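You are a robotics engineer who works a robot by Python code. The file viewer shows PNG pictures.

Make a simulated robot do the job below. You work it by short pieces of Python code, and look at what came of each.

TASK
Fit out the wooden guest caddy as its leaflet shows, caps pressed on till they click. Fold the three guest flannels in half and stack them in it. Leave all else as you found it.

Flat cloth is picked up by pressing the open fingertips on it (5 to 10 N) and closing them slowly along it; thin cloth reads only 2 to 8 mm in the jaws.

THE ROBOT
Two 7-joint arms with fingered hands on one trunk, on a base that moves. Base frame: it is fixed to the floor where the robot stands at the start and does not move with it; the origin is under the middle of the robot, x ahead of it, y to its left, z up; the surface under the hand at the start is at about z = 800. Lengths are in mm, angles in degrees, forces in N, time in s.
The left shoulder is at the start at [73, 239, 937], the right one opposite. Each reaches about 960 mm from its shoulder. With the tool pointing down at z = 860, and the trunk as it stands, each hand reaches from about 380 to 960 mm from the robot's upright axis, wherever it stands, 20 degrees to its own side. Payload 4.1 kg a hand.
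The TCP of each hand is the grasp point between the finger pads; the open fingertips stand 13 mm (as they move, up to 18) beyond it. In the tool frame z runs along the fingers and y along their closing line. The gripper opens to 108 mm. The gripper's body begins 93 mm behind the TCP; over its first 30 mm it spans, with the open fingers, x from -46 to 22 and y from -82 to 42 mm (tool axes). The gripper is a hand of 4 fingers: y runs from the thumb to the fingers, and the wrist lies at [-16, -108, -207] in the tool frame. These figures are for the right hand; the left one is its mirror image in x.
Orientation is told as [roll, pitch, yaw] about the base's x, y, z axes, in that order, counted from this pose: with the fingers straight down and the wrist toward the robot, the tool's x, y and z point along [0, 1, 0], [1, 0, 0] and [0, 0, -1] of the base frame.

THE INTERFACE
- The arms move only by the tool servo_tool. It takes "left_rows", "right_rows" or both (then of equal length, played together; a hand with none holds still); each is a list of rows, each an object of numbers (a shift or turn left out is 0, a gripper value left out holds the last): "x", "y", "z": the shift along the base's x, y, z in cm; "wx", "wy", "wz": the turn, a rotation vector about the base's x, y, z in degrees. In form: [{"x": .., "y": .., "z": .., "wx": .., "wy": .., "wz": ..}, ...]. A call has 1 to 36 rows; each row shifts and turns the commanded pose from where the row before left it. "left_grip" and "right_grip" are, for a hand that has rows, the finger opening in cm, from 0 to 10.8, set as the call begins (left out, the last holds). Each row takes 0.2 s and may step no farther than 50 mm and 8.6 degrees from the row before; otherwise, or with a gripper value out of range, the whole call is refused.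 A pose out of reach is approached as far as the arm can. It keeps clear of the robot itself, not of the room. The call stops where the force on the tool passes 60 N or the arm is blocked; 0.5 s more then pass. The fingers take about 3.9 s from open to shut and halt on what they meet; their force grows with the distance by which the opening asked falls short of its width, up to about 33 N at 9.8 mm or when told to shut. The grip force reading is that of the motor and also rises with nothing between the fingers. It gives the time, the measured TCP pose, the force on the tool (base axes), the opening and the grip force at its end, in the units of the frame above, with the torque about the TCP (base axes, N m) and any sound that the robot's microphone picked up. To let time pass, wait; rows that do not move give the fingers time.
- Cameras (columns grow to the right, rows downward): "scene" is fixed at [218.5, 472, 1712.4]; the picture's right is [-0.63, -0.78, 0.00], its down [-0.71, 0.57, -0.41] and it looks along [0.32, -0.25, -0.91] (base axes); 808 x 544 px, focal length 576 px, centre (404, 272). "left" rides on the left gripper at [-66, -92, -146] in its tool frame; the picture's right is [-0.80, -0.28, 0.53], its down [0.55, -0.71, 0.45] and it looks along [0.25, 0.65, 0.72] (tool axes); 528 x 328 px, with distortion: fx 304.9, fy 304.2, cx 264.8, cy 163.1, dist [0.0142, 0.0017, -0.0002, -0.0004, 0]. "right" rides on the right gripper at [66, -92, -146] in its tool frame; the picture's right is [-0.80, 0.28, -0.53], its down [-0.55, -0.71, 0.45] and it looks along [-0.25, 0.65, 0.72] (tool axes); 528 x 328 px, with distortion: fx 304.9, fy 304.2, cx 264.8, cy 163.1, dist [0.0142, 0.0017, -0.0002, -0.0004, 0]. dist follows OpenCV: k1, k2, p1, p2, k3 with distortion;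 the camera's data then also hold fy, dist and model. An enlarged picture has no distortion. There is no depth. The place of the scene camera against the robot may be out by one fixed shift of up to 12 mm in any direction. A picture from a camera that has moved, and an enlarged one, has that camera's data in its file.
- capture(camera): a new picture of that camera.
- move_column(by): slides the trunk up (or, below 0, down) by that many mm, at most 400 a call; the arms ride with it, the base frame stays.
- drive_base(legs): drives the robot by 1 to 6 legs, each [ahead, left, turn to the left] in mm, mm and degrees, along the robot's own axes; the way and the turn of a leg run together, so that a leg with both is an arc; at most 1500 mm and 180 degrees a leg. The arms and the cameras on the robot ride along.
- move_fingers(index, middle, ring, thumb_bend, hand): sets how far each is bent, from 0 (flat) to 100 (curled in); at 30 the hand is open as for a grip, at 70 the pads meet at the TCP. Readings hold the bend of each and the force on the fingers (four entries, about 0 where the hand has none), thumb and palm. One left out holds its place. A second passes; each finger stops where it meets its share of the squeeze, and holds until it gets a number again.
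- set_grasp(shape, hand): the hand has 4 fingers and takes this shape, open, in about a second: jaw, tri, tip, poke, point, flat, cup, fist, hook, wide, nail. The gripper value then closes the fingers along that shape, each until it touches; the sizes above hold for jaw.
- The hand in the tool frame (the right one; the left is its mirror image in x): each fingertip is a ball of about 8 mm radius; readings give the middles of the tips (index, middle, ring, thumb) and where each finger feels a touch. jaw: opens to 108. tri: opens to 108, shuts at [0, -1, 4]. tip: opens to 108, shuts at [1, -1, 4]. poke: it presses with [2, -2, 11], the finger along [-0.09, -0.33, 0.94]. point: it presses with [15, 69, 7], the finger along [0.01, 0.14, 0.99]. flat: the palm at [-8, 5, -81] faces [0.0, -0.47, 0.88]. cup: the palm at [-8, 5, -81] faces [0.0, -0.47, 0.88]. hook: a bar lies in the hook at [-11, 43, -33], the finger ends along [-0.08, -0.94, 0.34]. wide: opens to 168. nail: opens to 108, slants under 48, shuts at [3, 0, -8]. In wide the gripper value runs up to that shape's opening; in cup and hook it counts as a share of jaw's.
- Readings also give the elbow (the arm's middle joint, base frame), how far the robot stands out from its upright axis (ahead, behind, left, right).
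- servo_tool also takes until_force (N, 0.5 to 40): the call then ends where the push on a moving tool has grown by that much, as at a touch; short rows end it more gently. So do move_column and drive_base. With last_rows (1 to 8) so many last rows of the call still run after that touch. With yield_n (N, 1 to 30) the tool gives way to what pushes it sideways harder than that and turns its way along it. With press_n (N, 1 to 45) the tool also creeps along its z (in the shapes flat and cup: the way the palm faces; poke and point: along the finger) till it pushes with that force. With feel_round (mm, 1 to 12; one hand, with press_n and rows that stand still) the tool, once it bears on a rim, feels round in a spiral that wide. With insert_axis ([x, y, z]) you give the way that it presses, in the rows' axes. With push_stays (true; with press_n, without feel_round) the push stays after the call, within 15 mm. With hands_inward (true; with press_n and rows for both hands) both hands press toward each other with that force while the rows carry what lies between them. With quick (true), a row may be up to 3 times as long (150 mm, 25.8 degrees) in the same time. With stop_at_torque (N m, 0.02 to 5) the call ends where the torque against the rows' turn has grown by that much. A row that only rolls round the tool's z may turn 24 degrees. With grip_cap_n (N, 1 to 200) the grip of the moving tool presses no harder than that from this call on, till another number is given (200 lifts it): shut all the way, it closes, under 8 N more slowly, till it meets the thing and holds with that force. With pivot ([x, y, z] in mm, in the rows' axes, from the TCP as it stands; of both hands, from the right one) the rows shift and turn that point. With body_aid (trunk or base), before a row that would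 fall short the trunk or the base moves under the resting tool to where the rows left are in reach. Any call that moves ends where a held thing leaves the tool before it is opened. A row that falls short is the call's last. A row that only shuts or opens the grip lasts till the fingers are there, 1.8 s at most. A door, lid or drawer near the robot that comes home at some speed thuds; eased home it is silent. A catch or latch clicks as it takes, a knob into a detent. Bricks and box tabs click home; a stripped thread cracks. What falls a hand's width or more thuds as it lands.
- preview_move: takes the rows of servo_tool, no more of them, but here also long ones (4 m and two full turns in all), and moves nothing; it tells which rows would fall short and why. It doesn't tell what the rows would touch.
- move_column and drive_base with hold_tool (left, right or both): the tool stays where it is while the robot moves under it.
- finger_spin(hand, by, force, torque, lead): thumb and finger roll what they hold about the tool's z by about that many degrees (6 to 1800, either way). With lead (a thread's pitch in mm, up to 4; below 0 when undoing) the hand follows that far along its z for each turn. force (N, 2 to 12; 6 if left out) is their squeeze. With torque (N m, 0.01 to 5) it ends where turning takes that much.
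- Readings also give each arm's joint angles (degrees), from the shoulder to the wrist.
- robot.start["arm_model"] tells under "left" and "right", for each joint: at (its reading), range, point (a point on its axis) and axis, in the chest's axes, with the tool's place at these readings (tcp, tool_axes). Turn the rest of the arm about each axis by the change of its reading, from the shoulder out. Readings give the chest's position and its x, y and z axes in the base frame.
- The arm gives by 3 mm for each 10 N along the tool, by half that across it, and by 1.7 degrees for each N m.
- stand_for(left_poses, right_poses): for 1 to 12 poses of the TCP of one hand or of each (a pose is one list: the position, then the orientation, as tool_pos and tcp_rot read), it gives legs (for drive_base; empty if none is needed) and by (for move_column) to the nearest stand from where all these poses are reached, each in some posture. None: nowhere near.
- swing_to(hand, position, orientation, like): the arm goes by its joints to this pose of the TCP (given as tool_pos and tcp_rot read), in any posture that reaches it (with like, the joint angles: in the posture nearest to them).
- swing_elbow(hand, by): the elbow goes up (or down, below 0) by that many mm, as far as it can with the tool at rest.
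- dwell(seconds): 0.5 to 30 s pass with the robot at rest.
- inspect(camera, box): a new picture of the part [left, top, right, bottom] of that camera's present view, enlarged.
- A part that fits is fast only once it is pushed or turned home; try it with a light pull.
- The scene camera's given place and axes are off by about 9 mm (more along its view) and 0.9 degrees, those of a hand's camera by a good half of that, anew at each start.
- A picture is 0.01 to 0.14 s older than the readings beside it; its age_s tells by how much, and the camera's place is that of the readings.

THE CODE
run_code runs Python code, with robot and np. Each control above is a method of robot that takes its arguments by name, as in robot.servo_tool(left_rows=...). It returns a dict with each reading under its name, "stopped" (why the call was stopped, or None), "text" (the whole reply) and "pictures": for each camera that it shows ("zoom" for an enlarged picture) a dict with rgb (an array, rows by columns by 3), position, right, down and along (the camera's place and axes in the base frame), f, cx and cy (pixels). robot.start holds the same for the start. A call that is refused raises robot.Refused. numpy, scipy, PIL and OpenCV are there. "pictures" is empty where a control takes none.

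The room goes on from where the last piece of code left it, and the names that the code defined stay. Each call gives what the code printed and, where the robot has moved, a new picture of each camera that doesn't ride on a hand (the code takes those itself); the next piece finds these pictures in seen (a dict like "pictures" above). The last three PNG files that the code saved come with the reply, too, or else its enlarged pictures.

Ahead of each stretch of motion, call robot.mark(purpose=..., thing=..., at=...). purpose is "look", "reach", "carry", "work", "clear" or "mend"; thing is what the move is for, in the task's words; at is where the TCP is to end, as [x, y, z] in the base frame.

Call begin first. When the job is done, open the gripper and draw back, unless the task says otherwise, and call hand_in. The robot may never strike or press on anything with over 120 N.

Request:
begin()

```text
The code runs in /workdir/runs/start0.
clock: 0.0
left_tool_pos: [449.1, 503.6, 986.1]
left_tcp_rot: [0.1, 0.3, 0.0]
left_force: [0.0, 0.0, 0.0]
left_ft_torque: [0.0, 0.0, 0.0]
left_opening: 107.5
left_gripper_force: 0.0
left_shape: jaw
left_bend: [30.0, 30.0, 30.0, 30.0]
left_finger forces: [0.1, 0.1, 0.1, 0.0, 0.0, 0.1]
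left_fingertips: [[-8.6, 60.6, 4.5], [10.5, 62.6, 4.3], [28.3, 62.1, -0.4], [8.0, -61.6, 1.9]]
left_joint angles: [8.4, 89.7, 38.5, 122.3, 93.6, -99.1, 34.2]
left_elbow: [112.0, 621.0, 959.0]
right_tool_pos: [549.6, 89.0, 956.7]
right_tcp_rot: [-0.1, 0.0, 0.1]
right_force: [0.0, 0.0, 0.0]
right_ft_torque: [0.0, 0.0, 0.0]
right_opening: 107.8
right_gripper_force: 0.0
right_shape: jaw
right_bend: [30.0, 30.0, 30.0, 30.0]
right_finger forces: [0.0, 0.1, 0.0, 0.0, 0.0, 0.0]
right_fingertips: [[9.3, 60.9, 4.5], [-10.2, 62.2, 4.1], [-28.6, 62.5, 0.6], [-8.3, -60.9, 2.1]]
right_joint angles: [113.1, 33.7, -68.6, 90.6, -100.4, 93.7, -99.5]
right_elbow: [431.0, -261.0, 1140.0]
trunk travel left (down, up): [-444.0, 496.0]
robot x, y, heading: [1.5, 2.2, -0.0]
stands out: [630.0, 290.0, 700.0, 320.0]
chest position: [3.0, 2.1, 936.6]
chest axes: [[1.0, 0.0, -0.0032], [0.0, 1.0, -0.0022], [0.0032, 0.0022, 1.0]]
at 0 s; pictures: scene
```

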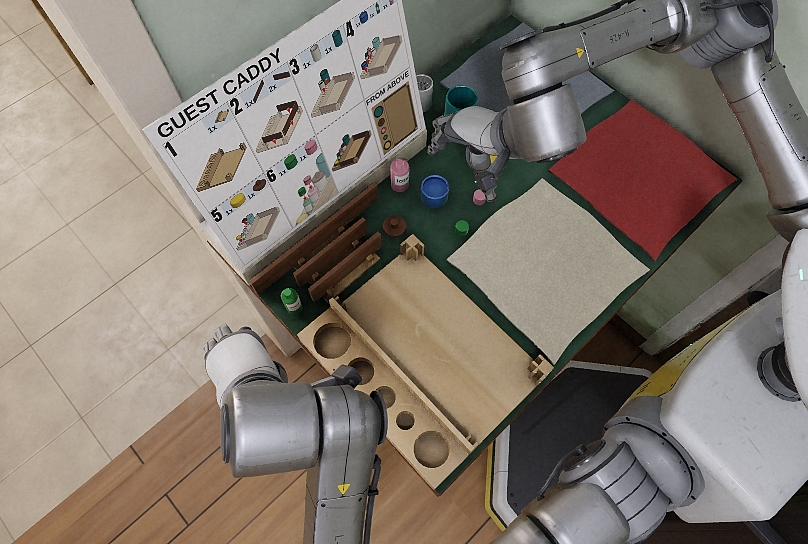

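```python
from PIL import Image
import cv2
def save(p,name):
    Image.fromarray(p['rgb']).save(name)
def zoom(cam,box,name=None):
    r=robot.inspect(camera=cam,box=box)
    p=r['pictures']['zoom']
    if name: save(p,name)
    return p
z1=zoom('scene',[140,0,440,280],'z1.png')
z2=zoom('scene',[150,100,290,270],'z2.png')
z3=zoom('scene',[240,30,380,190],'z3.png')
print(z1['rgb'].shape,{k:v for k,v in z1.items() if k!='rgb'})
print(robot.start.keys())
print(robot.start['arm_model'])
```

```text
(544, 808, 3) {'position': array([ 218.5,  472. , 1712.4]), 'right': array([-0.6285, -0.7778,  0.    ]), 'down': array([-0.711 ,  0.5745, -0.4055]), 'along': array([ 0.3154, -0.2549, -0.9141]), 'f': 1119.5, 'cx': 625.5, 'cy': 528.5, 'age_s': 0.09}
dict_keys(['stopped', 'text', 'clock', 'left_tool_pos', 'left_tcp_rot', 'left_force', 'left_ft_torque', 'left_opening', 'left_gripper_force', 'left_shape', 'left_bend', 'left_finger forces', 'left_fingertips', 'left_joint angles', 'left_elbow', 'right_tool_pos', 'right_tcp_rot', 'right_force', 'right_ft_torque', 'right_opening', 'right_gripper_force', 'right_shape', 'right_bend', 'right_finger forces', 'right_fingertips', 'right_joint angles', 'right_elbow', 'trunk travel left (down, up)', 'robot x, y, heading', 'stands out', 'chest position', 'chest axes', 'pictures', 'arm_model'])
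{'left': {'at': [8.37, 89.67, 38.47, 122.27, 93.63, -99.08, 34.25], 'range': [[-66.0, 170.0], [-23.0, 147.0], [-147.0, 147.0], [2.0, 144.0], [-164.0, 164.0], [-115.0, 115.0], [-172.0, 172.0]], 'point': [[67.0, 163.6, 0.9], [70.1, 237.1, 1.3], [75.2, 351.8, 1.2], [108.5, 618.7, 24.1], [180.0, 585.8, 101.3], [334.2, 514.2, 261.7], [367.4, 514.4, 217.9]], 'axis': [[0.001, -0.9547, -0.2977], [0.9889, -0.0433, 0.1422], [-0.0438, -0.999, 0.0003], [0.7264, -0.0321, -0.6865], [-0.5565, 0.5586, -0.615], [-0.4484, -0.8251, -0.3437], [-0.6028, -0.0047, 0.7979]], 'slides': [False, False, False, False, False, False, False], 'tcp': [442.7, 499.1, 54.8], 'tool_axes': [[-0.0007, 1.0, 0.0053], [1.0, 0.0007, 0.0013], [0.0013, 0.0053, -1.0]]}, 'right': {'at': [113.07, 33.67, -68.58, 90.58, -100.37, 93.68, -99.47], 'range': [[-66.0, 170.0], [-23.0, 147.0], [-147.0, 147.0], [2.0, 144.0], [-164.0, 164.0], [-115.0, 115.0], [-172.0, 172.0]], 'point': [[67.0, -167.8, 0.1], [86.9, -232.5, 29.0], [188.0, -251.0, 80.1], [427.3, -263.1, 204.5], [464.6, -164.0, 234.8], [433.9, 67.7, 230.4], [467.3, 67.9, 186.7]], 'axis': [[-0.001, -0.956, 0.2934], [0.3947, -0.2699, -0.8783], [0.8808, -0.1611, 0.4453], [-0.463, -0.0953, 0.8812], [0.0906, 0.9839, 0.1541], [-0.784, 0.1659, -0.5981], [0.607, 0.0033, -0.7947]], 'slides': [False, False, False, False, False, False, False], 'tcp': [543.4, 84.7, 24.2], 'tool_axes': [[-0.0009, 1.0, 0.0035], [1.0, 0.0009, 0.0065], [0.0065, 0.0035, -1.0]]}}
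at 0 s; pictures: z1.png, z2.png, z3.png
```

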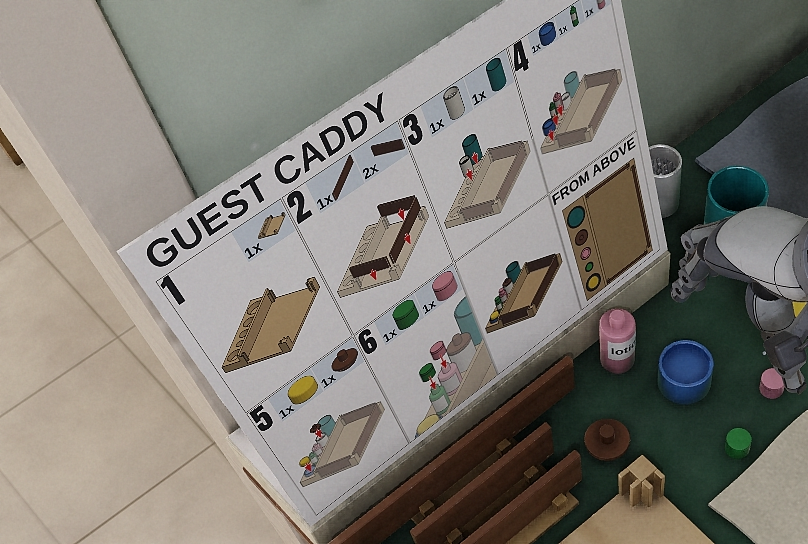

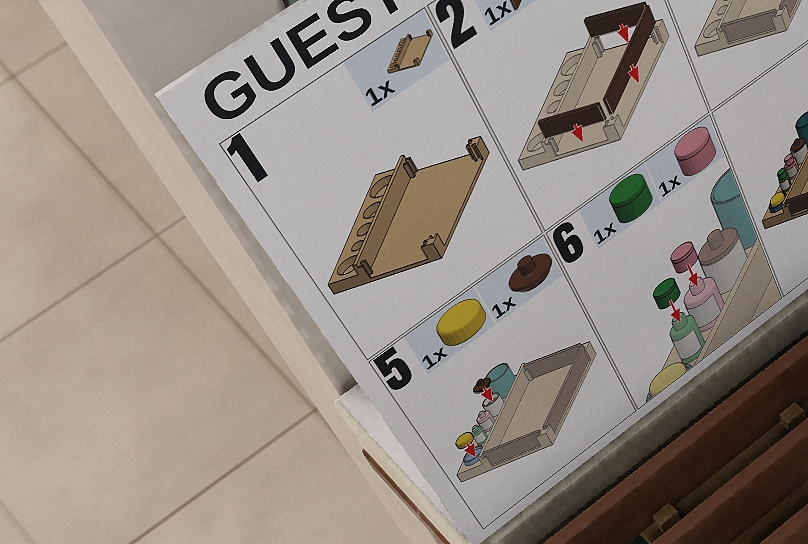

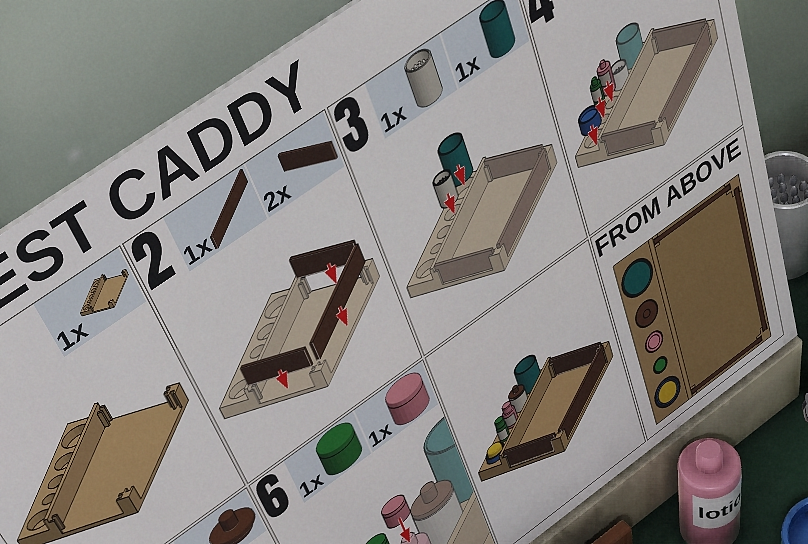

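```python
z1=zoom('scene',[335,0,425,90],'z1.png')
z2=zoom('scene',[330,80,430,180],'z2.png')
z3=zoom('scene',[240,170,440,330],'z3.png')
```

```text
at 0 s; pictures: z1.png, z2.png, z3.png
```

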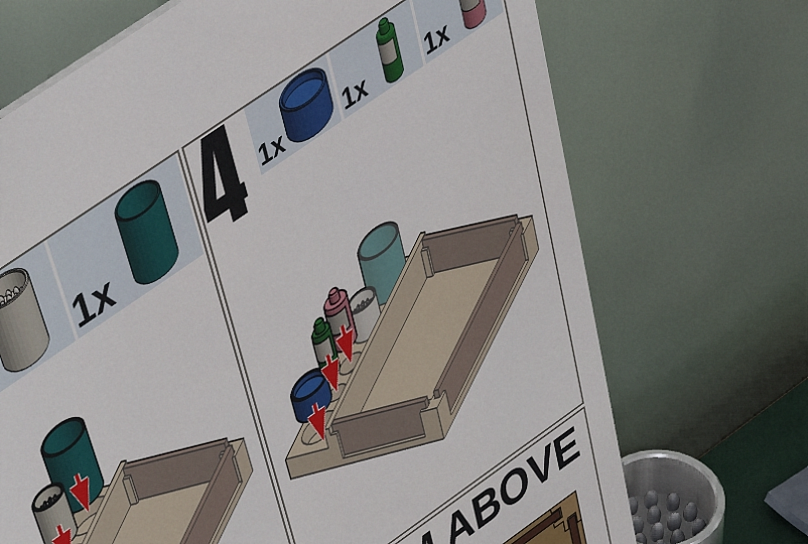

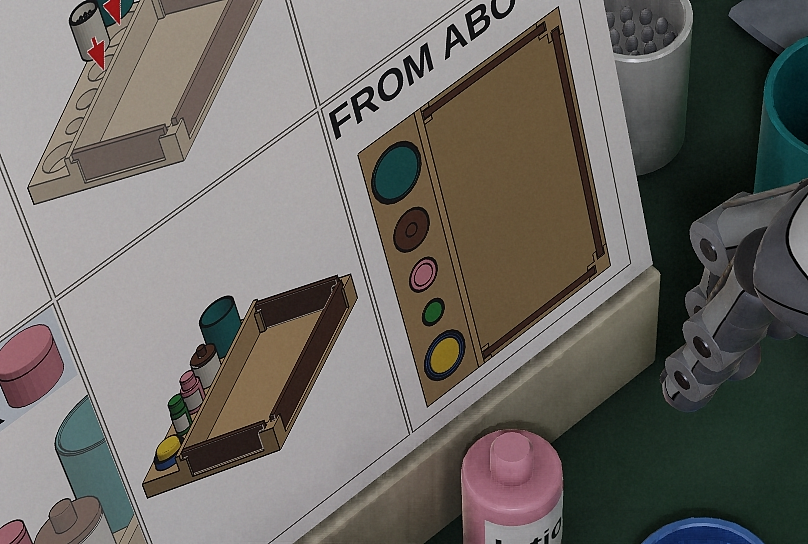

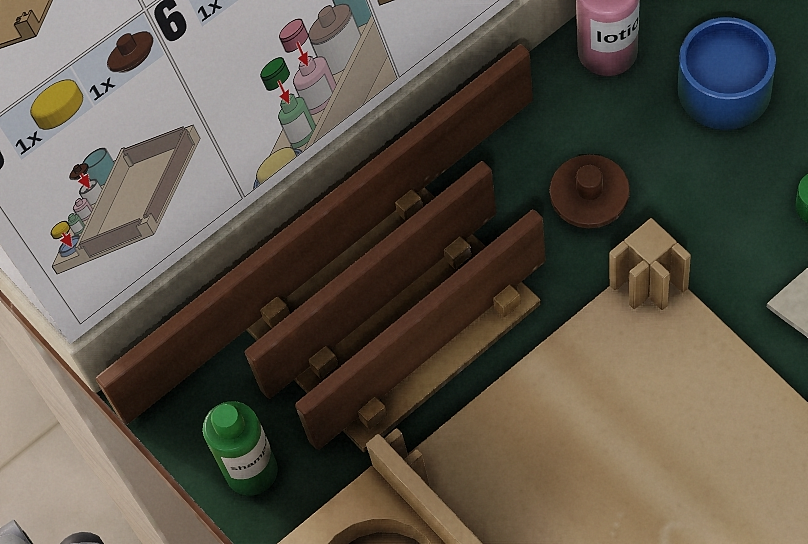

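```python
L0=robot.capture(camera='left')['pictures']['left'];R0=robot.capture(camera='right')['pictures']['right']
save(L0,'l.png');save(R0,'r.png')
z3=zoom('scene',[280,220,580,500],'z3.png')
for p in (L0,R0): print({k:v for k,v in p.items() if k!='rgb'})
```

```text
{'position': array([ 358.3,  436.9, 1131.7]), 'right': array([-0.2856, -0.7984, -0.5301]), 'down': array([-0.7091,  0.5481, -0.4436]), 'along': array([ 0.6447,  0.2492, -0.7227]), 'f': 304.9, 'cx': 264.8, 'cy': 163.1, 'fy': 304.2, 'dist': array([ 0.0142,  0.0017, -0.0002, -0.0004,  0.    ]), 'model': 'radial', 'age_s': 0.074}
{'position': array([ 457.9,  154.8, 1102.7]), 'right': array([ 0.2847, -0.7963,  0.5338]), 'down': array([-0.7055, -0.551 , -0.4456]), 'along': array([ 0.6489, -0.2498, -0.7186]), 'f': 304.9, 'cx': 264.8, 'cy': 163.1, 'fy': 304.2, 'dist': array([ 0.0142,  0.0017, -0.0002, -0.0004,  0.    ]), 'model': 'radial', 'age_s': 0.088}
at 0 s; pictures: l.png, r.png, z3.png
```

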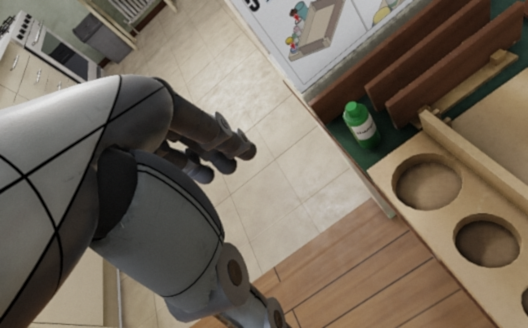

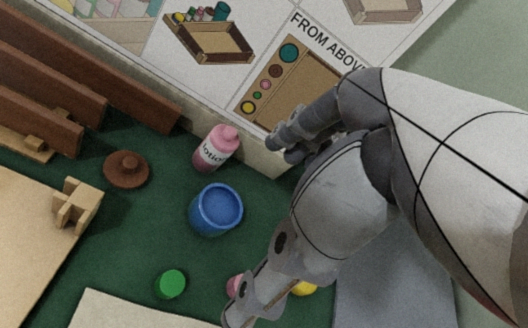

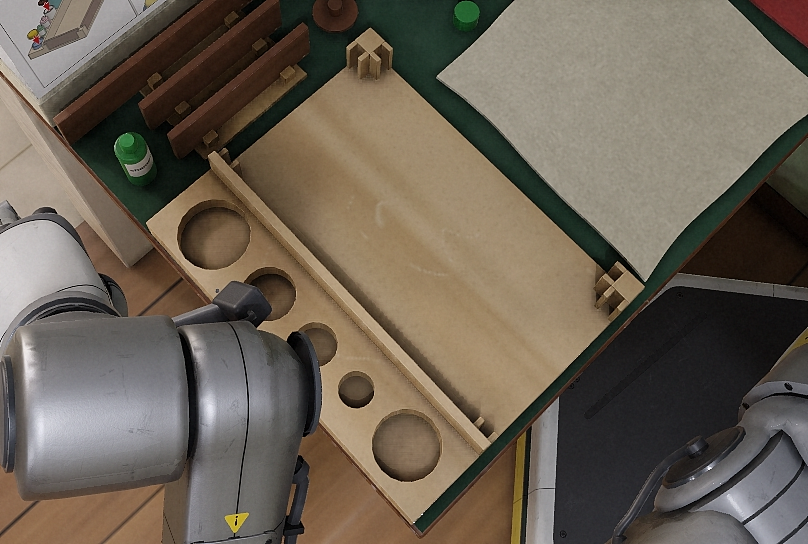

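```python
def ray(p,u,v):
    fy=p.get('fy',p['f'])
    if 'dist' in p and p['dist'] is not None:
        K=np.array([[p['f'],0,p['cx']],[0,fy,p['cy']],[0,0,1.]])
        x,y=cv2.undistortPoints(np.array([[[u,v]]],float),K,np.array(p['dist'],float))[0,0]
    else:
        x=(u-p['cx'])/p['f'];y=(v-p['cy'])/fy
    d=x*np.array(p['right'])+y*np.array(p['down'])+np.array(p['along'])
    return np.array(p['position'],float),d/np.linalg.norm(d)
def onz(p,u,v,z):
    o,d=ray(p,u,v);return o+d*(z-o[2])/d[2]
def proj(p,X):
    X=np.asarray(X,float);d=X-np.array(p['position'])
    a=d@np.array(p['along']);x=d@np.array(p['right'])/a;y=d@np.array(p['down'])/a
    if 'dist' in p and p['dist'] is not None:
        k1,k2,p1,p2,k3=p['dist'];r2=x*x+y*y;f=1+k1*r2+k2*r2*r2+k3*r2**3
        x,y=x*f+2*p1*x*y+p2*(r2+2*x*x),y*f+p1*(r2+2*y*y)+2*p2*x*y
    return np.stack([p['cx']+p['f']*x,p['cy']+p.get('fy',p['f'])*y],-1)
def tri(*obs):
    A=np.zeros((3,3));b=np.zeros(3);rs=[]
    for p,u,v in obs:
        o,d=ray(p,u,v);M=np.eye(3)-np.outer(d,d);A+=M;b+=M@o;rs.append((o,M))
    X=np.linalg.solve(A,b)
    return X.round(1),[round(float(np.linalg.norm(M@(X-o))),1) for o,M in rs]
def ortho(p,z,x0,x1,y0,y1,s=1.0,grid=50,name=None):
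    # image: up = +x, left = +y
    xs=np.arange(x1,x0,-1/s);ys=np.arange(y1,y0,-1/s)
    Y,X=np.meshgrid(ys,xs);P=np.stack([X,Y,np.full_like(X,z)],-1)
    uv=proj(p,P).astype(np.float32)
    im=cv2.remap(p['rgb'],uv[...,0],uv[...,1],cv2.INTER_CUBIC).copy()
    if grid:
        ov=im.copy()
        for x in range(int(np.ceil(x0/grid))*grid,int(x1),grid):
            r=int(round((x1-x)*s));cv2.line(ov,(0,r),(im.shape[1],r),(255,255,0),1);cv2.putText(im,str(x),(2,r-2),0,0.4,(255,255,0),1)
        for y in range(int(np.ceil(y0/grid))*grid,int(y1),grid):
            c=int(round((y1-y)*s));cv2.line(ov,(c,0),(c,im.shape[0]),(255,255,0),1);cv2.putText(im,str(y),(c+2,12),0,0.4,(255,255,0),1)
        im=cv2.addWeighted(im,0.7,ov,0.3,0)
    if name: Image.fromarray(im).save(name)
    return im
S0=robot.capture(camera='scene')['pictures']['scene']
ortho(S0,800,150,900,-450,550,1.1,name='o.png')
z2=zoom('scene',[380,10,620,230],'z2.png')
z3=zoom('scene',[430,80,760,380],'z3.png')
```

```text
at 0 s; pictures: o.png, z2.png, z3.png
```

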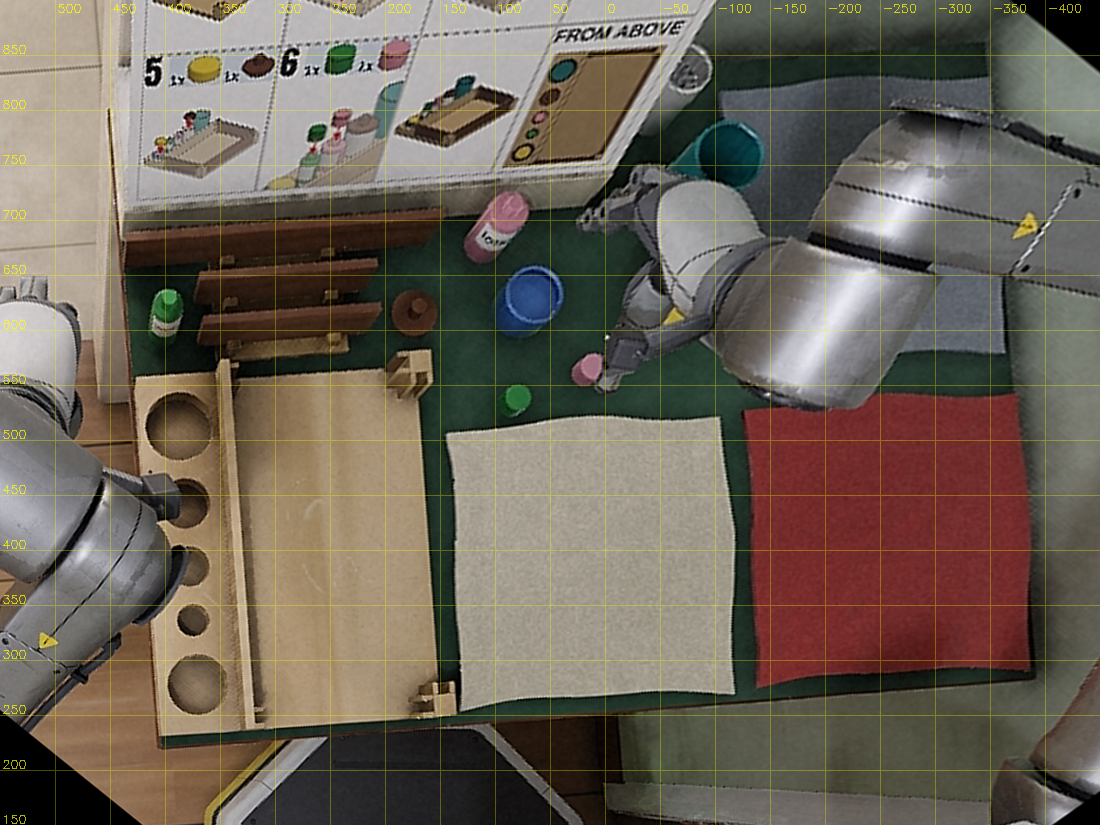

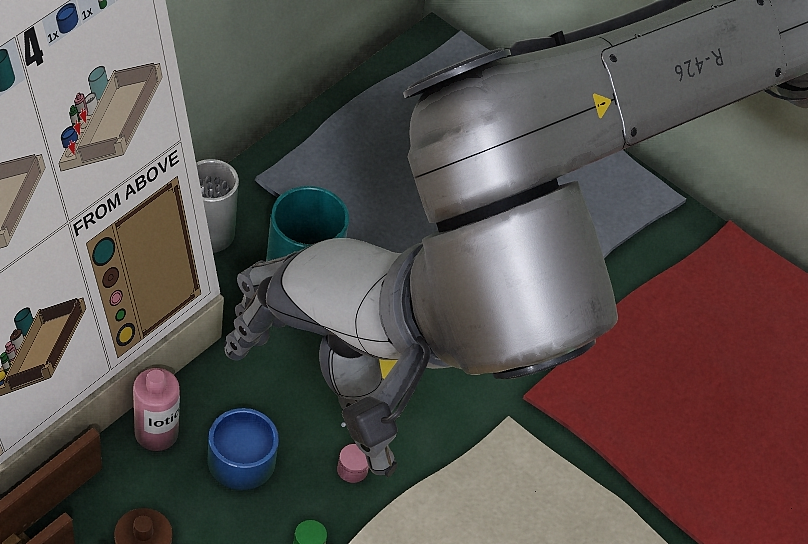

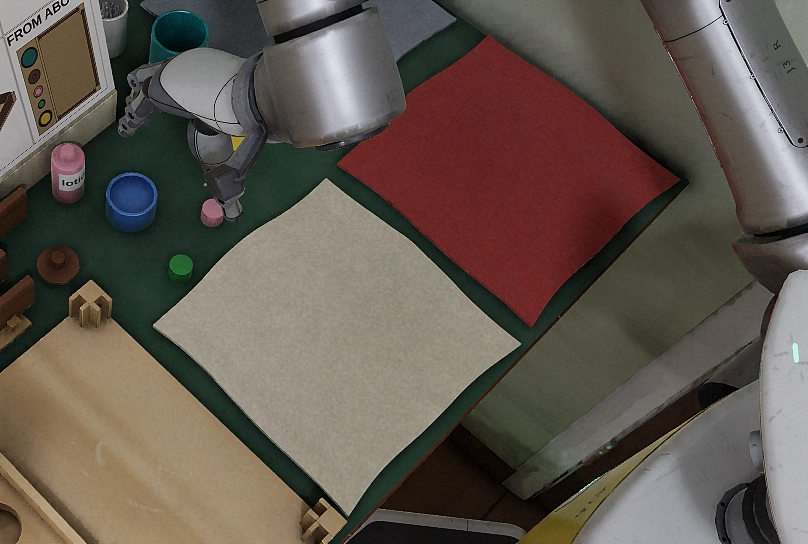

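```python
Ra=zoom('right',[0,0,264,200],'z1.png')
Rb=zoom('right',[90,110,350,328],'z2.png')
La=zoom('left',[300,0,528,200],'z3.png')
print(Ra['rgb'].shape,{k:v for k,v in Ra.items() if k!='rgb'})
```

```text
(328, 528, 3) {'position': array([ 457.9,  154.8, 1102.7]), 'right': array([ 0.2847, -0.7963,  0.5338]), 'down': array([-0.7055, -0.551 , -0.4456]), 'along': array([ 0.6489, -0.2498, -0.7186]), 'f': 501.4, 'cx': 439.0, 'cy': 267.5, 'age_s': 0.088}
at 0 s; pictures: z1.png, z2.png, z3.png
```

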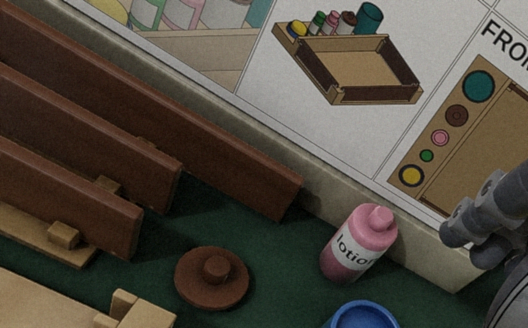

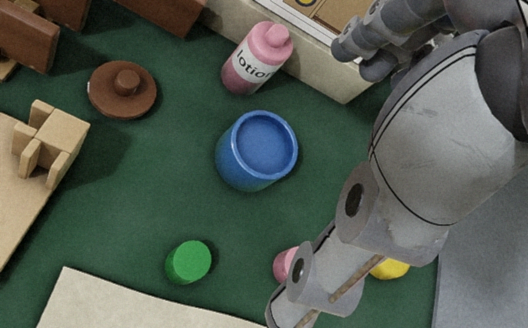

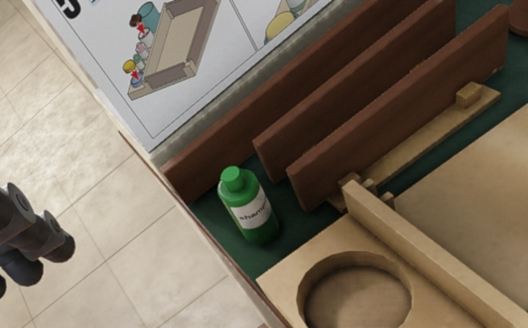

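```python
def zc(cam,u,v,w=None):
    if cam=='scene': W,H=808,544
    else: W,H=528,328
    if w is None: w=W/6
    h=w*H/W
    l=min(max(u-w/2,0),W-w);t=min(max(v-h/2,0),H-h)
    return zoom(cam,[int(round(l)),int(round(t)),int(round(l+w)),int(round(t+h))])
def show(p,name,scale=1,grid=50,gamma=0.8,pts=None):
    im=p['rgb'].astype(np.float32)/255
    im=(im**gamma*255).astype(np.uint8)
    if scale!=1: im=cv2.resize(im,None,fx=scale,fy=scale,interpolation=cv2.INTER_CUBIC)
    im=np.ascontiguousarray(im)
    if grid:
        for u in range(0,p['rgb'].shape[1],grid):
            c=int((u+.5)*scale-.5);cv2.line(im,(c,0),(c,6),(255,255,0),1);cv2.putText(im,str(u),(c+2,16),0,0.35,(255,255,0),1)
        for v in range(0,p['rgb'].shape[0],grid):
            r=int((v+.5)*scale-.5);cv2.line(im,(0,r),(6,r),(255,255,0),1);cv2.putText(im,str(v),(8,r+4),0,0.35,(255,255,0),1)
    if pts is not None:
        for q in pts:
            cv2.circle(im,(int(round((q[0]+.5)*scale-.5)),int(round((q[1]+.5)*scale-.5))),2,(255,0,0),-1)
    Image.fromarray(im).save(name)
SA=zc('scene',400,245,135);show(SA,'a.png')
SB=zc('scene',320,295,135);show(SB,'b.png')
SC=zc('scene',510,405,150);show(SC,'c.png')
```

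```text
at 0 s; pictures: a.png, b.png, c.png
```

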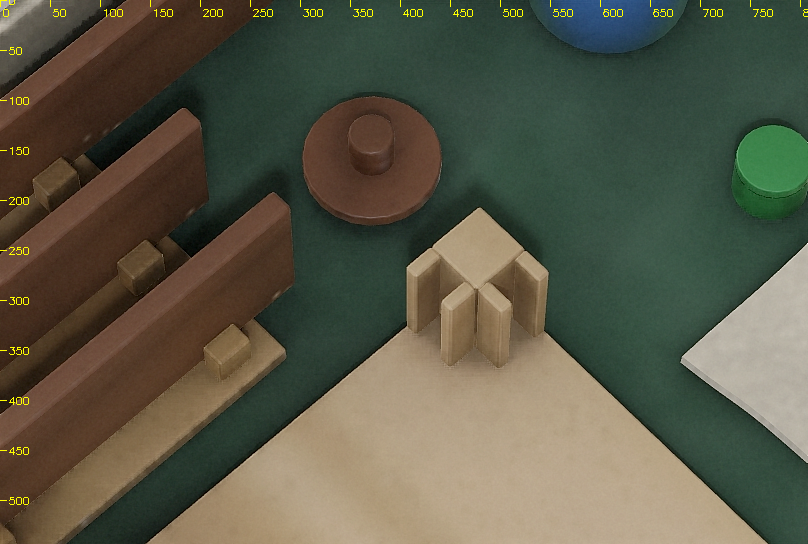

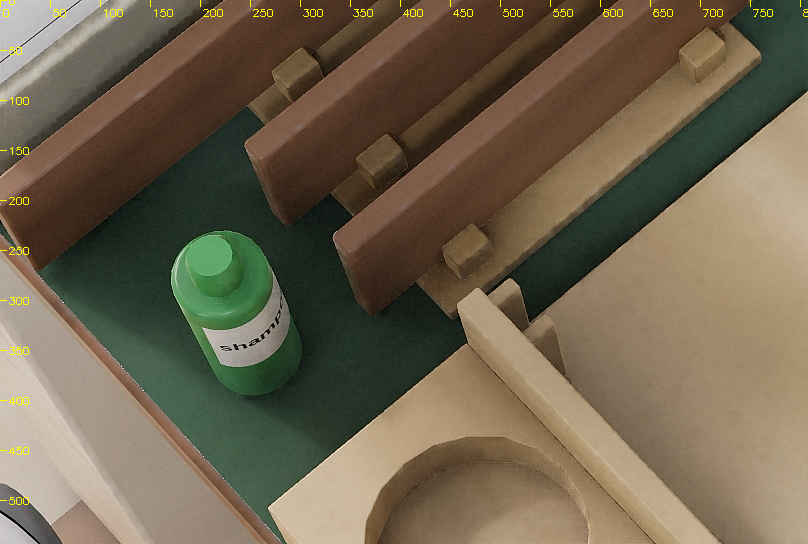

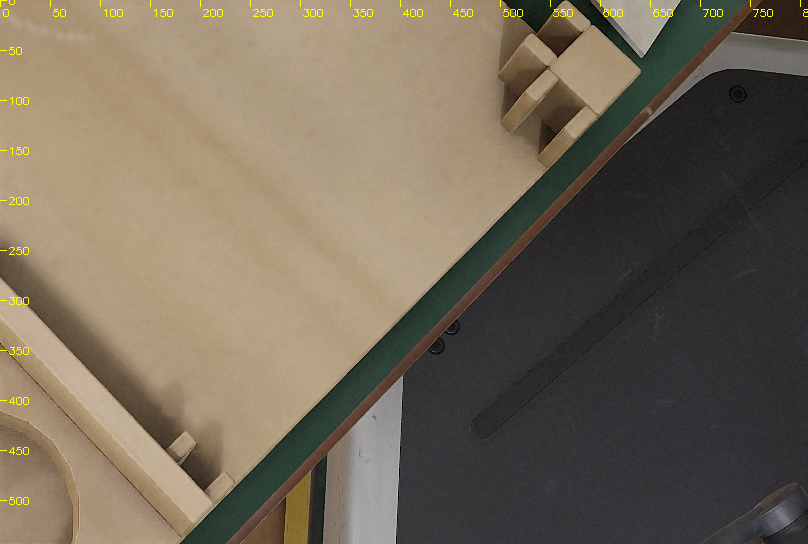

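```python
RA=zc('right',80,190,130);show(RA,'a.png',scale=1.6)
RB=zc('right',110,115,180);show(RB,'b.png',scale=1.6)
RC=zc('right',150,275,170);show(RC,'c.png',scale=1.6)
```

```text
at 0 s; pictures: a.png, b.png, c.png
```

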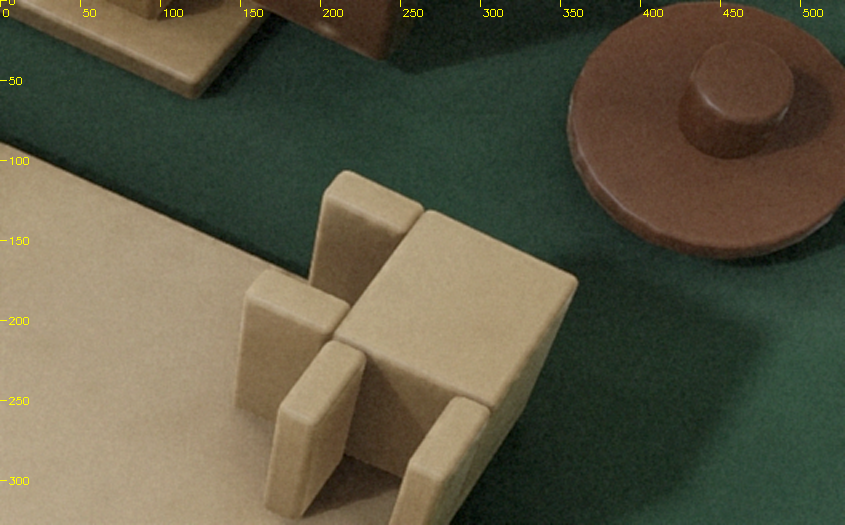

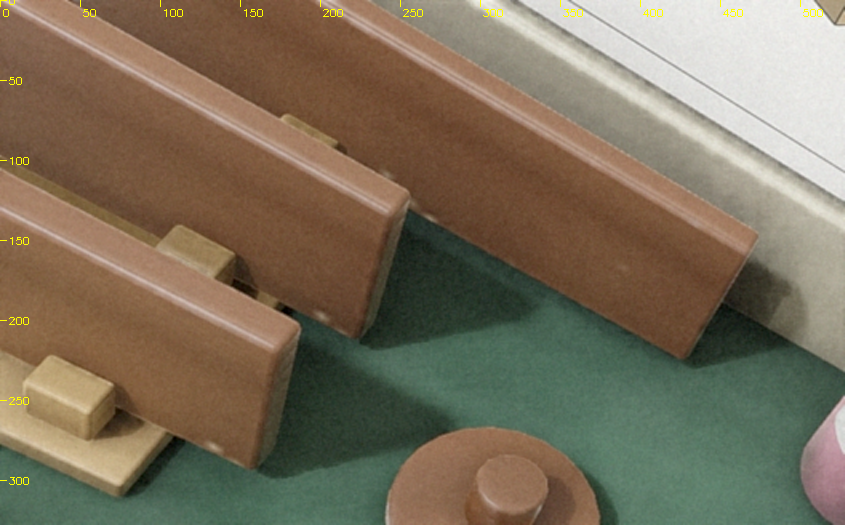

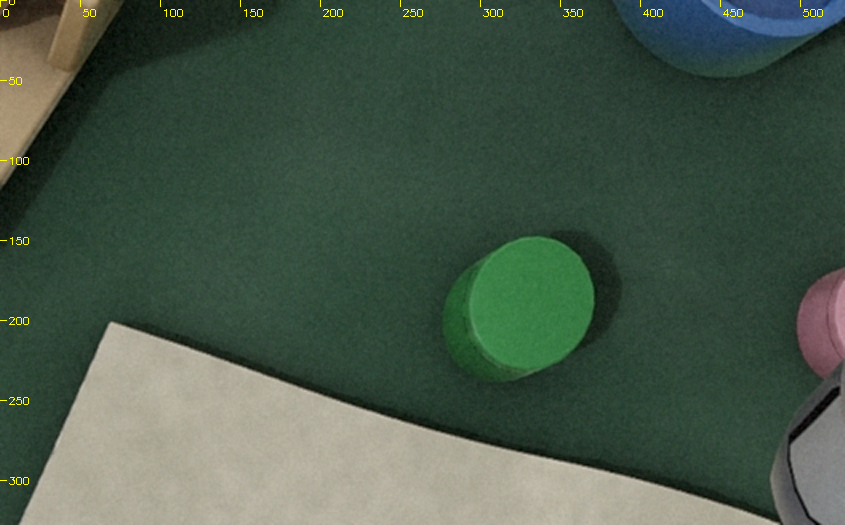

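```python
LA=zc('left',395,120,150);show(LA,'a.png',scale=1.6)
LB=zc('left',470,50,140);show(LB,'b.png',scale=1.6)
LC=zc('left',445,230,200);show(LC,'c.png',scale=1.6)
```

```text
at 0 s; pictures: a.png, b.png, c.png
```

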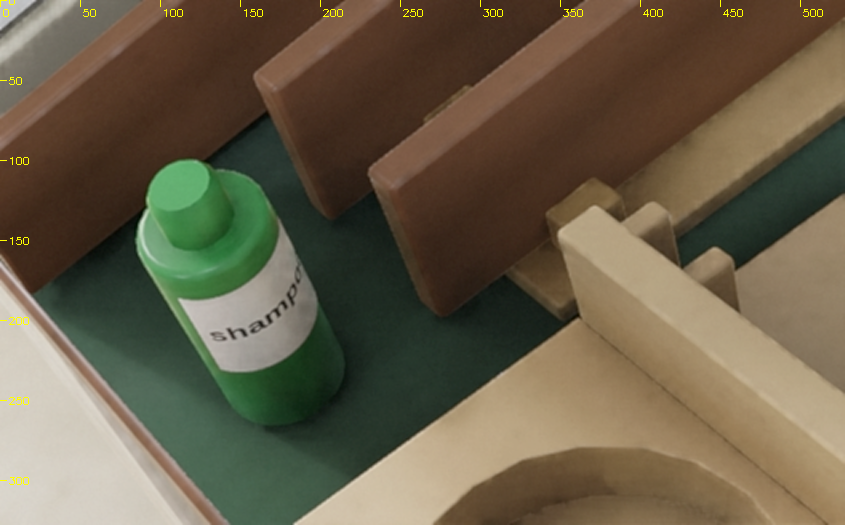

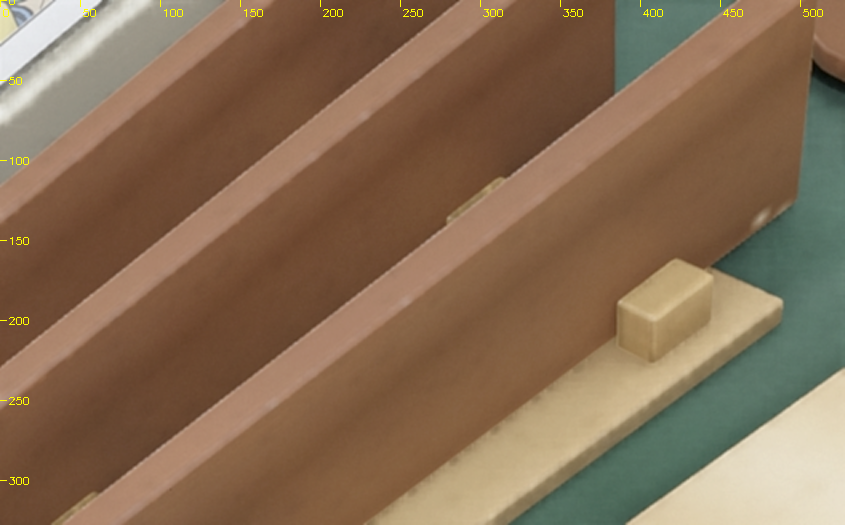

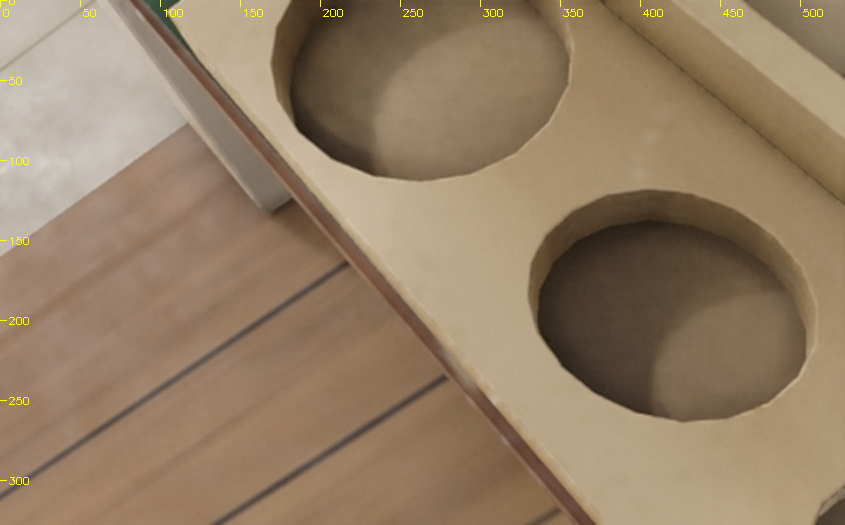

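```python
from scipy.optimize import least_squares
from scipy.spatial.transform import Rotation as Rot
np.set_printoptions(suppress=True,precision=1,linewidth=160)
CAL={c:np.zeros(6) for c in ('scene','left','right')}
def camR(p):
    M=np.array([p['right'],p['down'],p['along']],float).T
    U,_,Vt=np.linalg.svd(M);return U@Vt
def cor(p,c=None):
    if c is None: c=CAL[p['cam']]
    M=camR(p);q=dict(p)
    q['position']=np.array(p['position'])+M@c[:3]
    M2=M@Rot.from_rotvec(np.radians(c[3:])).as_matrix()
    q['right'],q['down'],q['along']=M2.T
    return q
for p in (S0,SA,SB,SC): p['cam']='scene'
for p in (R0,Ra,Rb,RA,RB,RC): p['cam']='right'
for p in (L0,La,LA,LB,LC): p['cam']='left'
_zoom=zoom
def zoom(cam,box,name=None):
    p=_zoom(cam,box,name);p['cam']=cam;return p
def cap(cam):
    p=robot.capture(camera=cam)['pictures'][cam];p['cam']=cam;return p
OBS=[]
def ob(name,p,u,v,s=1.0,w=1.0):
    OBS.append((name,p,(u+.5)/s-.5,(v+.5)/s-.5,w))
k=1.6
for n,a,b in [('P1out',(480,207),(578,279)),('P1fl',(432,247),(428,208)),('P1nr',(525,249),(492,408)),('P1in',(476,289),(333,338)),('knob',(371,134),(742,82)),('st1',(286,351),(194,85))]:
    ob(n,SA,*a);ob(n,RA,*b,k)
ob('knob',RB,512,485,k)
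ob('gcap',SA,773,158);ob('gcap',RC,532,304,k)
ob('clothFL',SA,681,360);ob('clothFL',RC,110,322,k)
for n,a,b in [('b1Rf',(275,191),(301,324)),('b1Rn',(291,207),(278,351)),('b2Rf',(184,107),(410,192)),('b2Rn',(201,123),(389,217)),('blk',(227,342),(70,382))]:
    ob(n,SA,*a);ob(n,RB,*b,k)
ob('st1',RB,120,487,k);ob('st1',LB,783,299,k);ob('blk',LB,665,289,k);ob('blk',SB,702,47)
for n,a,b in [('b1Lf',(332,234),(367,171)),('b1Ln',(349,252),(387,194)),('b2Lf',(244,143),(252,74)),('b2Ln',(260,161),(271,93)),('gbot',(209,255),(179,185)),('divFL',(456,304),(557,232)),('divFR',(477,287),(596,205)),('divFb',(467,345),(580,319))]:
    ob(n,SB,*a);ob(n,LA,*b,k)
PT={}
SAMEZ=[['b1Rf','b1Rn','b2Rf','b2Rn','b1Lf','b1Ln','b2Lf','b2Ln'],['P1out','P1fl','P1nr','P1in'],['divFL','divFR']]
KNOWN={}  # name-> (xyz with nan, sigma)
def bundle(verbose=True):
    names=sorted({o[0] for o in OBS if sum(1 for q in OBS if q[0]==o[0])>1 or o[0] in KNOWN})
    cams=['scene','left','right']
    X0=[]
    for n in names:
        os_=[(cor(p),u,v) for m,p,u,v,w in OBS if m==n]
        X0.append(PT[n] if n in PT else (tri(*os_)[0] if len(os_)>1 else onz(*os_[0],820)))
    x0=np.concatenate([CAL[c] for c in cams]+X0)
    idx={n:i for i,n in enumerate(names)}
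    use=[o for o in OBS if o[0] in idx]
    def res(x,detail=False):
        C={c:x[6*i:6*i+6] for i,c in enumerate(cams)};P=x[18:].reshape(-1,3)
        cache={};r=[];det=[]
        for n,p,u,v,w in use:
            if id(p) not in cache: cache[id(p)]=cor(p,C[p['cam']])
            q=cache[id(p)];X=P[idx[n]]
            e=(proj(q,X)-[u,v])*np.linalg.norm(X-q['position'])/p['f']
            r+=list(e/0.4*w);det.append((n,p['cam'],e))
        if detail: return det
        r+=list(C['scene']/[8,8,10,.6,.6,.6])
        for c in cams[1:]: r+=list(C[c]/[3,3,4,.35,.35,.35])
        for g in SAMEZ:
            zs=np.array([P[idx[n],2] for n in g if n in idx])
            if len(zs)>1: r+=list((zs-zs.mean())/0.3)
        for n,(Xk,s) in KNOWN.items():
            if n in idx:
                for j in range(3):
                    if not np.isnan(Xk[j]): r.append((P[idx[n],j]-Xk[j])/s)
        return np.array(r)
    s=least_squares(res,x0,loss='soft_l1',f_scale=2)
    for i,c in enumerate(cams): CAL[c]=s.x[6*i:6*i+6]
    for n in names: PT[n]=s.x[18:].reshape(-1,3)[idx[n]]
    cov=np.linalg.inv(s.jac.T@s.jac);sd=np.sqrt(np.diag(cov))
    if verbose:
        for i,c in enumerate(cams): print(c,np.round(CAL[c],2).tolist(),'sd',np.round(sd[6*i:6*i+6],2).tolist())
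        det=res(s.x,True)
        for n in names: print(n,PT[n],'sd',sd[18+3*idx[n]:21+3*idx[n]],[ (c[0],round(float(np.linalg.norm(e)),1)) for m,c,e in det if m==n])
bundle()
```

```text
scene [1.52, 5.97, -2.76, -0.06, -0.33, -0.98] sd [5.21, 5.58, 7.62, 0.34, 0.32, 0.29]
left [-0.67, -2.72, 5.49, 0.08, 0.09, 0.37] sd [2.49, 2.83, 3.58, 0.31, 0.28, 0.29]
right [-0.42, 1.95, -4.32, 0.08, -0.14, -0.19] sd [2.63, 2.61, 3.86, 0.29, 0.33, 0.3]
P1fl [558.4 202.3 846.8] sd [3.9 2.9 5.5] [('s', 0.2), ('r', 0.1)]
P1in [540.  200.6 846.8] sd [3.8 2.8 5.5] [('s', 0.2), ('r', 0.2)]
P1nr [541.5 182.  846.9] sd [3.8 3.  5.5] [('s', 0.1), ('r', 0.1)]
P1out [560.1 183.8 846.9] sd [4.  3.  5.5] [('s', 0.2), ('r', 0.1)]
b1Lf [583.8 380.4 851.7] sd [4.2 2.7 5.4] [('s', 0.2), ('l', 0.2)]
b1Ln [576.6 380.2 851.7] sd [4.1 2.7 5.4] [('s', 0.7), ('l', 0.6)]
b1Rf [597.8 228.2 851.8] sd [4.3 2.8 5.4] [('s', 0.2), ('r', 0.2)]
b1Rn [590.9 227.7 851.8] sd [4.2 2.8 5.4] [('s', 0.1), ('r', 0.1)]
b2Lf [621.4 384.1 851.8] sd [4.6 2.8 5.4] [('s', 0.2), ('l', 0.3)]
b2Ln [614.2 383.7 851.8] sd [4.5 2.7 5.4] [('s', 0.2), ('l', 0.2)]
b2Rf [635.4 232.4 851.7] sd [4.6 2.8 5.4] [('s', 0.0), ('r', 0.0)]
b2Rn [628.  231.6 851.7] sd [4.6 2.8 5.4] [('s', 0.2), ('r', 0.2)]
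blk [582.4 258.8 815.9] sd [4.2 2.7 5.9] [('s', 0.4), ('r', 0.2), ('l', 0.3), ('s', 0.2)]
clothFL [503.1 152.5 799.4] sd [3.7 3.3 6.5] [('s', 0.3), ('r', 0.2)]
divFL [544.3 366.  857.6] sd [3.9 2.6 5.5] [('s', 0.1), ('l', 0.1)]
divFR [544.7 358.6 857.6] sd [3.9 2.6 5.5] [('s', 0.3), ('l', 0.2)]
divFb [542.4 367.3 832.5] sd [4.1 2.7 6.2] [('s', 0.1), ('l', 0.1)]
gbot [590.2 411.3 872.1] sd [4.4 2.8 5.4] [('s', 0.2), ('l', 0.2)]
gcap [533.   92.7 812. ] sd [4.1 4.  7.7] [('s', 0.3), ('r', 0.2)]
knob [608.2 186.1 823.1] sd [4.5 3.  5.9] [('s', 0.1), ('r', 0.2), ('r', 0.1)]
st1 [575.1 243.3 803.6] sd [4.2 2.8 6. ] [('s', 0.3), ('r', 0.2), ('r', 0.1), ('l', 0.4)]
at 0 s; pictures: none, as the robot has not moved
```

```python
R_DOWN=np.array([[0,1,0],[1,0,0],[0,0,-1.]]).T
def Rof(rpy): return Rot.from_euler('xyz',rpy,degrees=True).as_matrix()@R_DOWN
def rpyof(R): return Rot.from_matrix(R@R_DOWN.T).as_euler('xyz',degrees=True)
ST=dict(robot.start)
def tool(h,st=None):
    st=st or ST
    return np.array(st[h+'_tool_pos'],float),Rof(st[h+'_tcp_rot'])
def tips(h,st=None):
    st=st or ST
    t,R=tool(h,st);return t+np.array(st[h+'_fingertips'])@R.T
def draw(p,name,scale=1.6,balls=(),lines=(),pts=(),gamma=0.75,raw=False):
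    q=p if raw else cor(p)
    im=p['rgb'].astype(np.float32)/255
    im=(im**gamma*255).astype(np.uint8)
    im=np.ascontiguousarray(cv2.resize(im,None,fx=scale,fy=scale,interpolation=cv2.INTER_CUBIC))
    def T(X): return ((proj(q,X)+.5)*scale-.5)
    for X,r in balls:
        c=T(X);rr=r*q['f']/np.linalg.norm(X-q['position'])*scale
        cv2.circle(im,tuple(int(v*16) for v in c),int(rr*16),(255,255,0),1,cv2.LINE_AA,4)
    for L in lines:
        c=T(np.array(L,float))
        if np.abs(c).max()<1e5: cv2.polylines(im,[(c*16).astype(np.int32)],False,(0,255,255),1,cv2.LINE_AA,4)
    for X in pts:
        c=T(X)
        if np.abs(c).max()<1e5: cv2.circle(im,tuple(int(v*16) for v in c),32,(255,0,0),-1,cv2.LINE_AA,4)
    Image.fromarray(im).save(name)
def zat(cam,X,w,base=None):
    b=base or cap(cam)
    u,v=proj(cor(b),X);return zc(cam,u,v,w)
tR=tips('right');tL=tips('left')
a=zat('right',tR[0],110);draw(a,'a.png',balls=[(X,8) for X in tR])
b=zat('left',tL[0],110);draw(b,'b.png',balls=[(X,8) for X in tL])
c=zat('scene',tR.mean(0),135);draw(c,'c.png',1.2,balls=[(X,8) for X in tR])
```

```text
at 0 s; pictures: a.png, b.png, c.png
```

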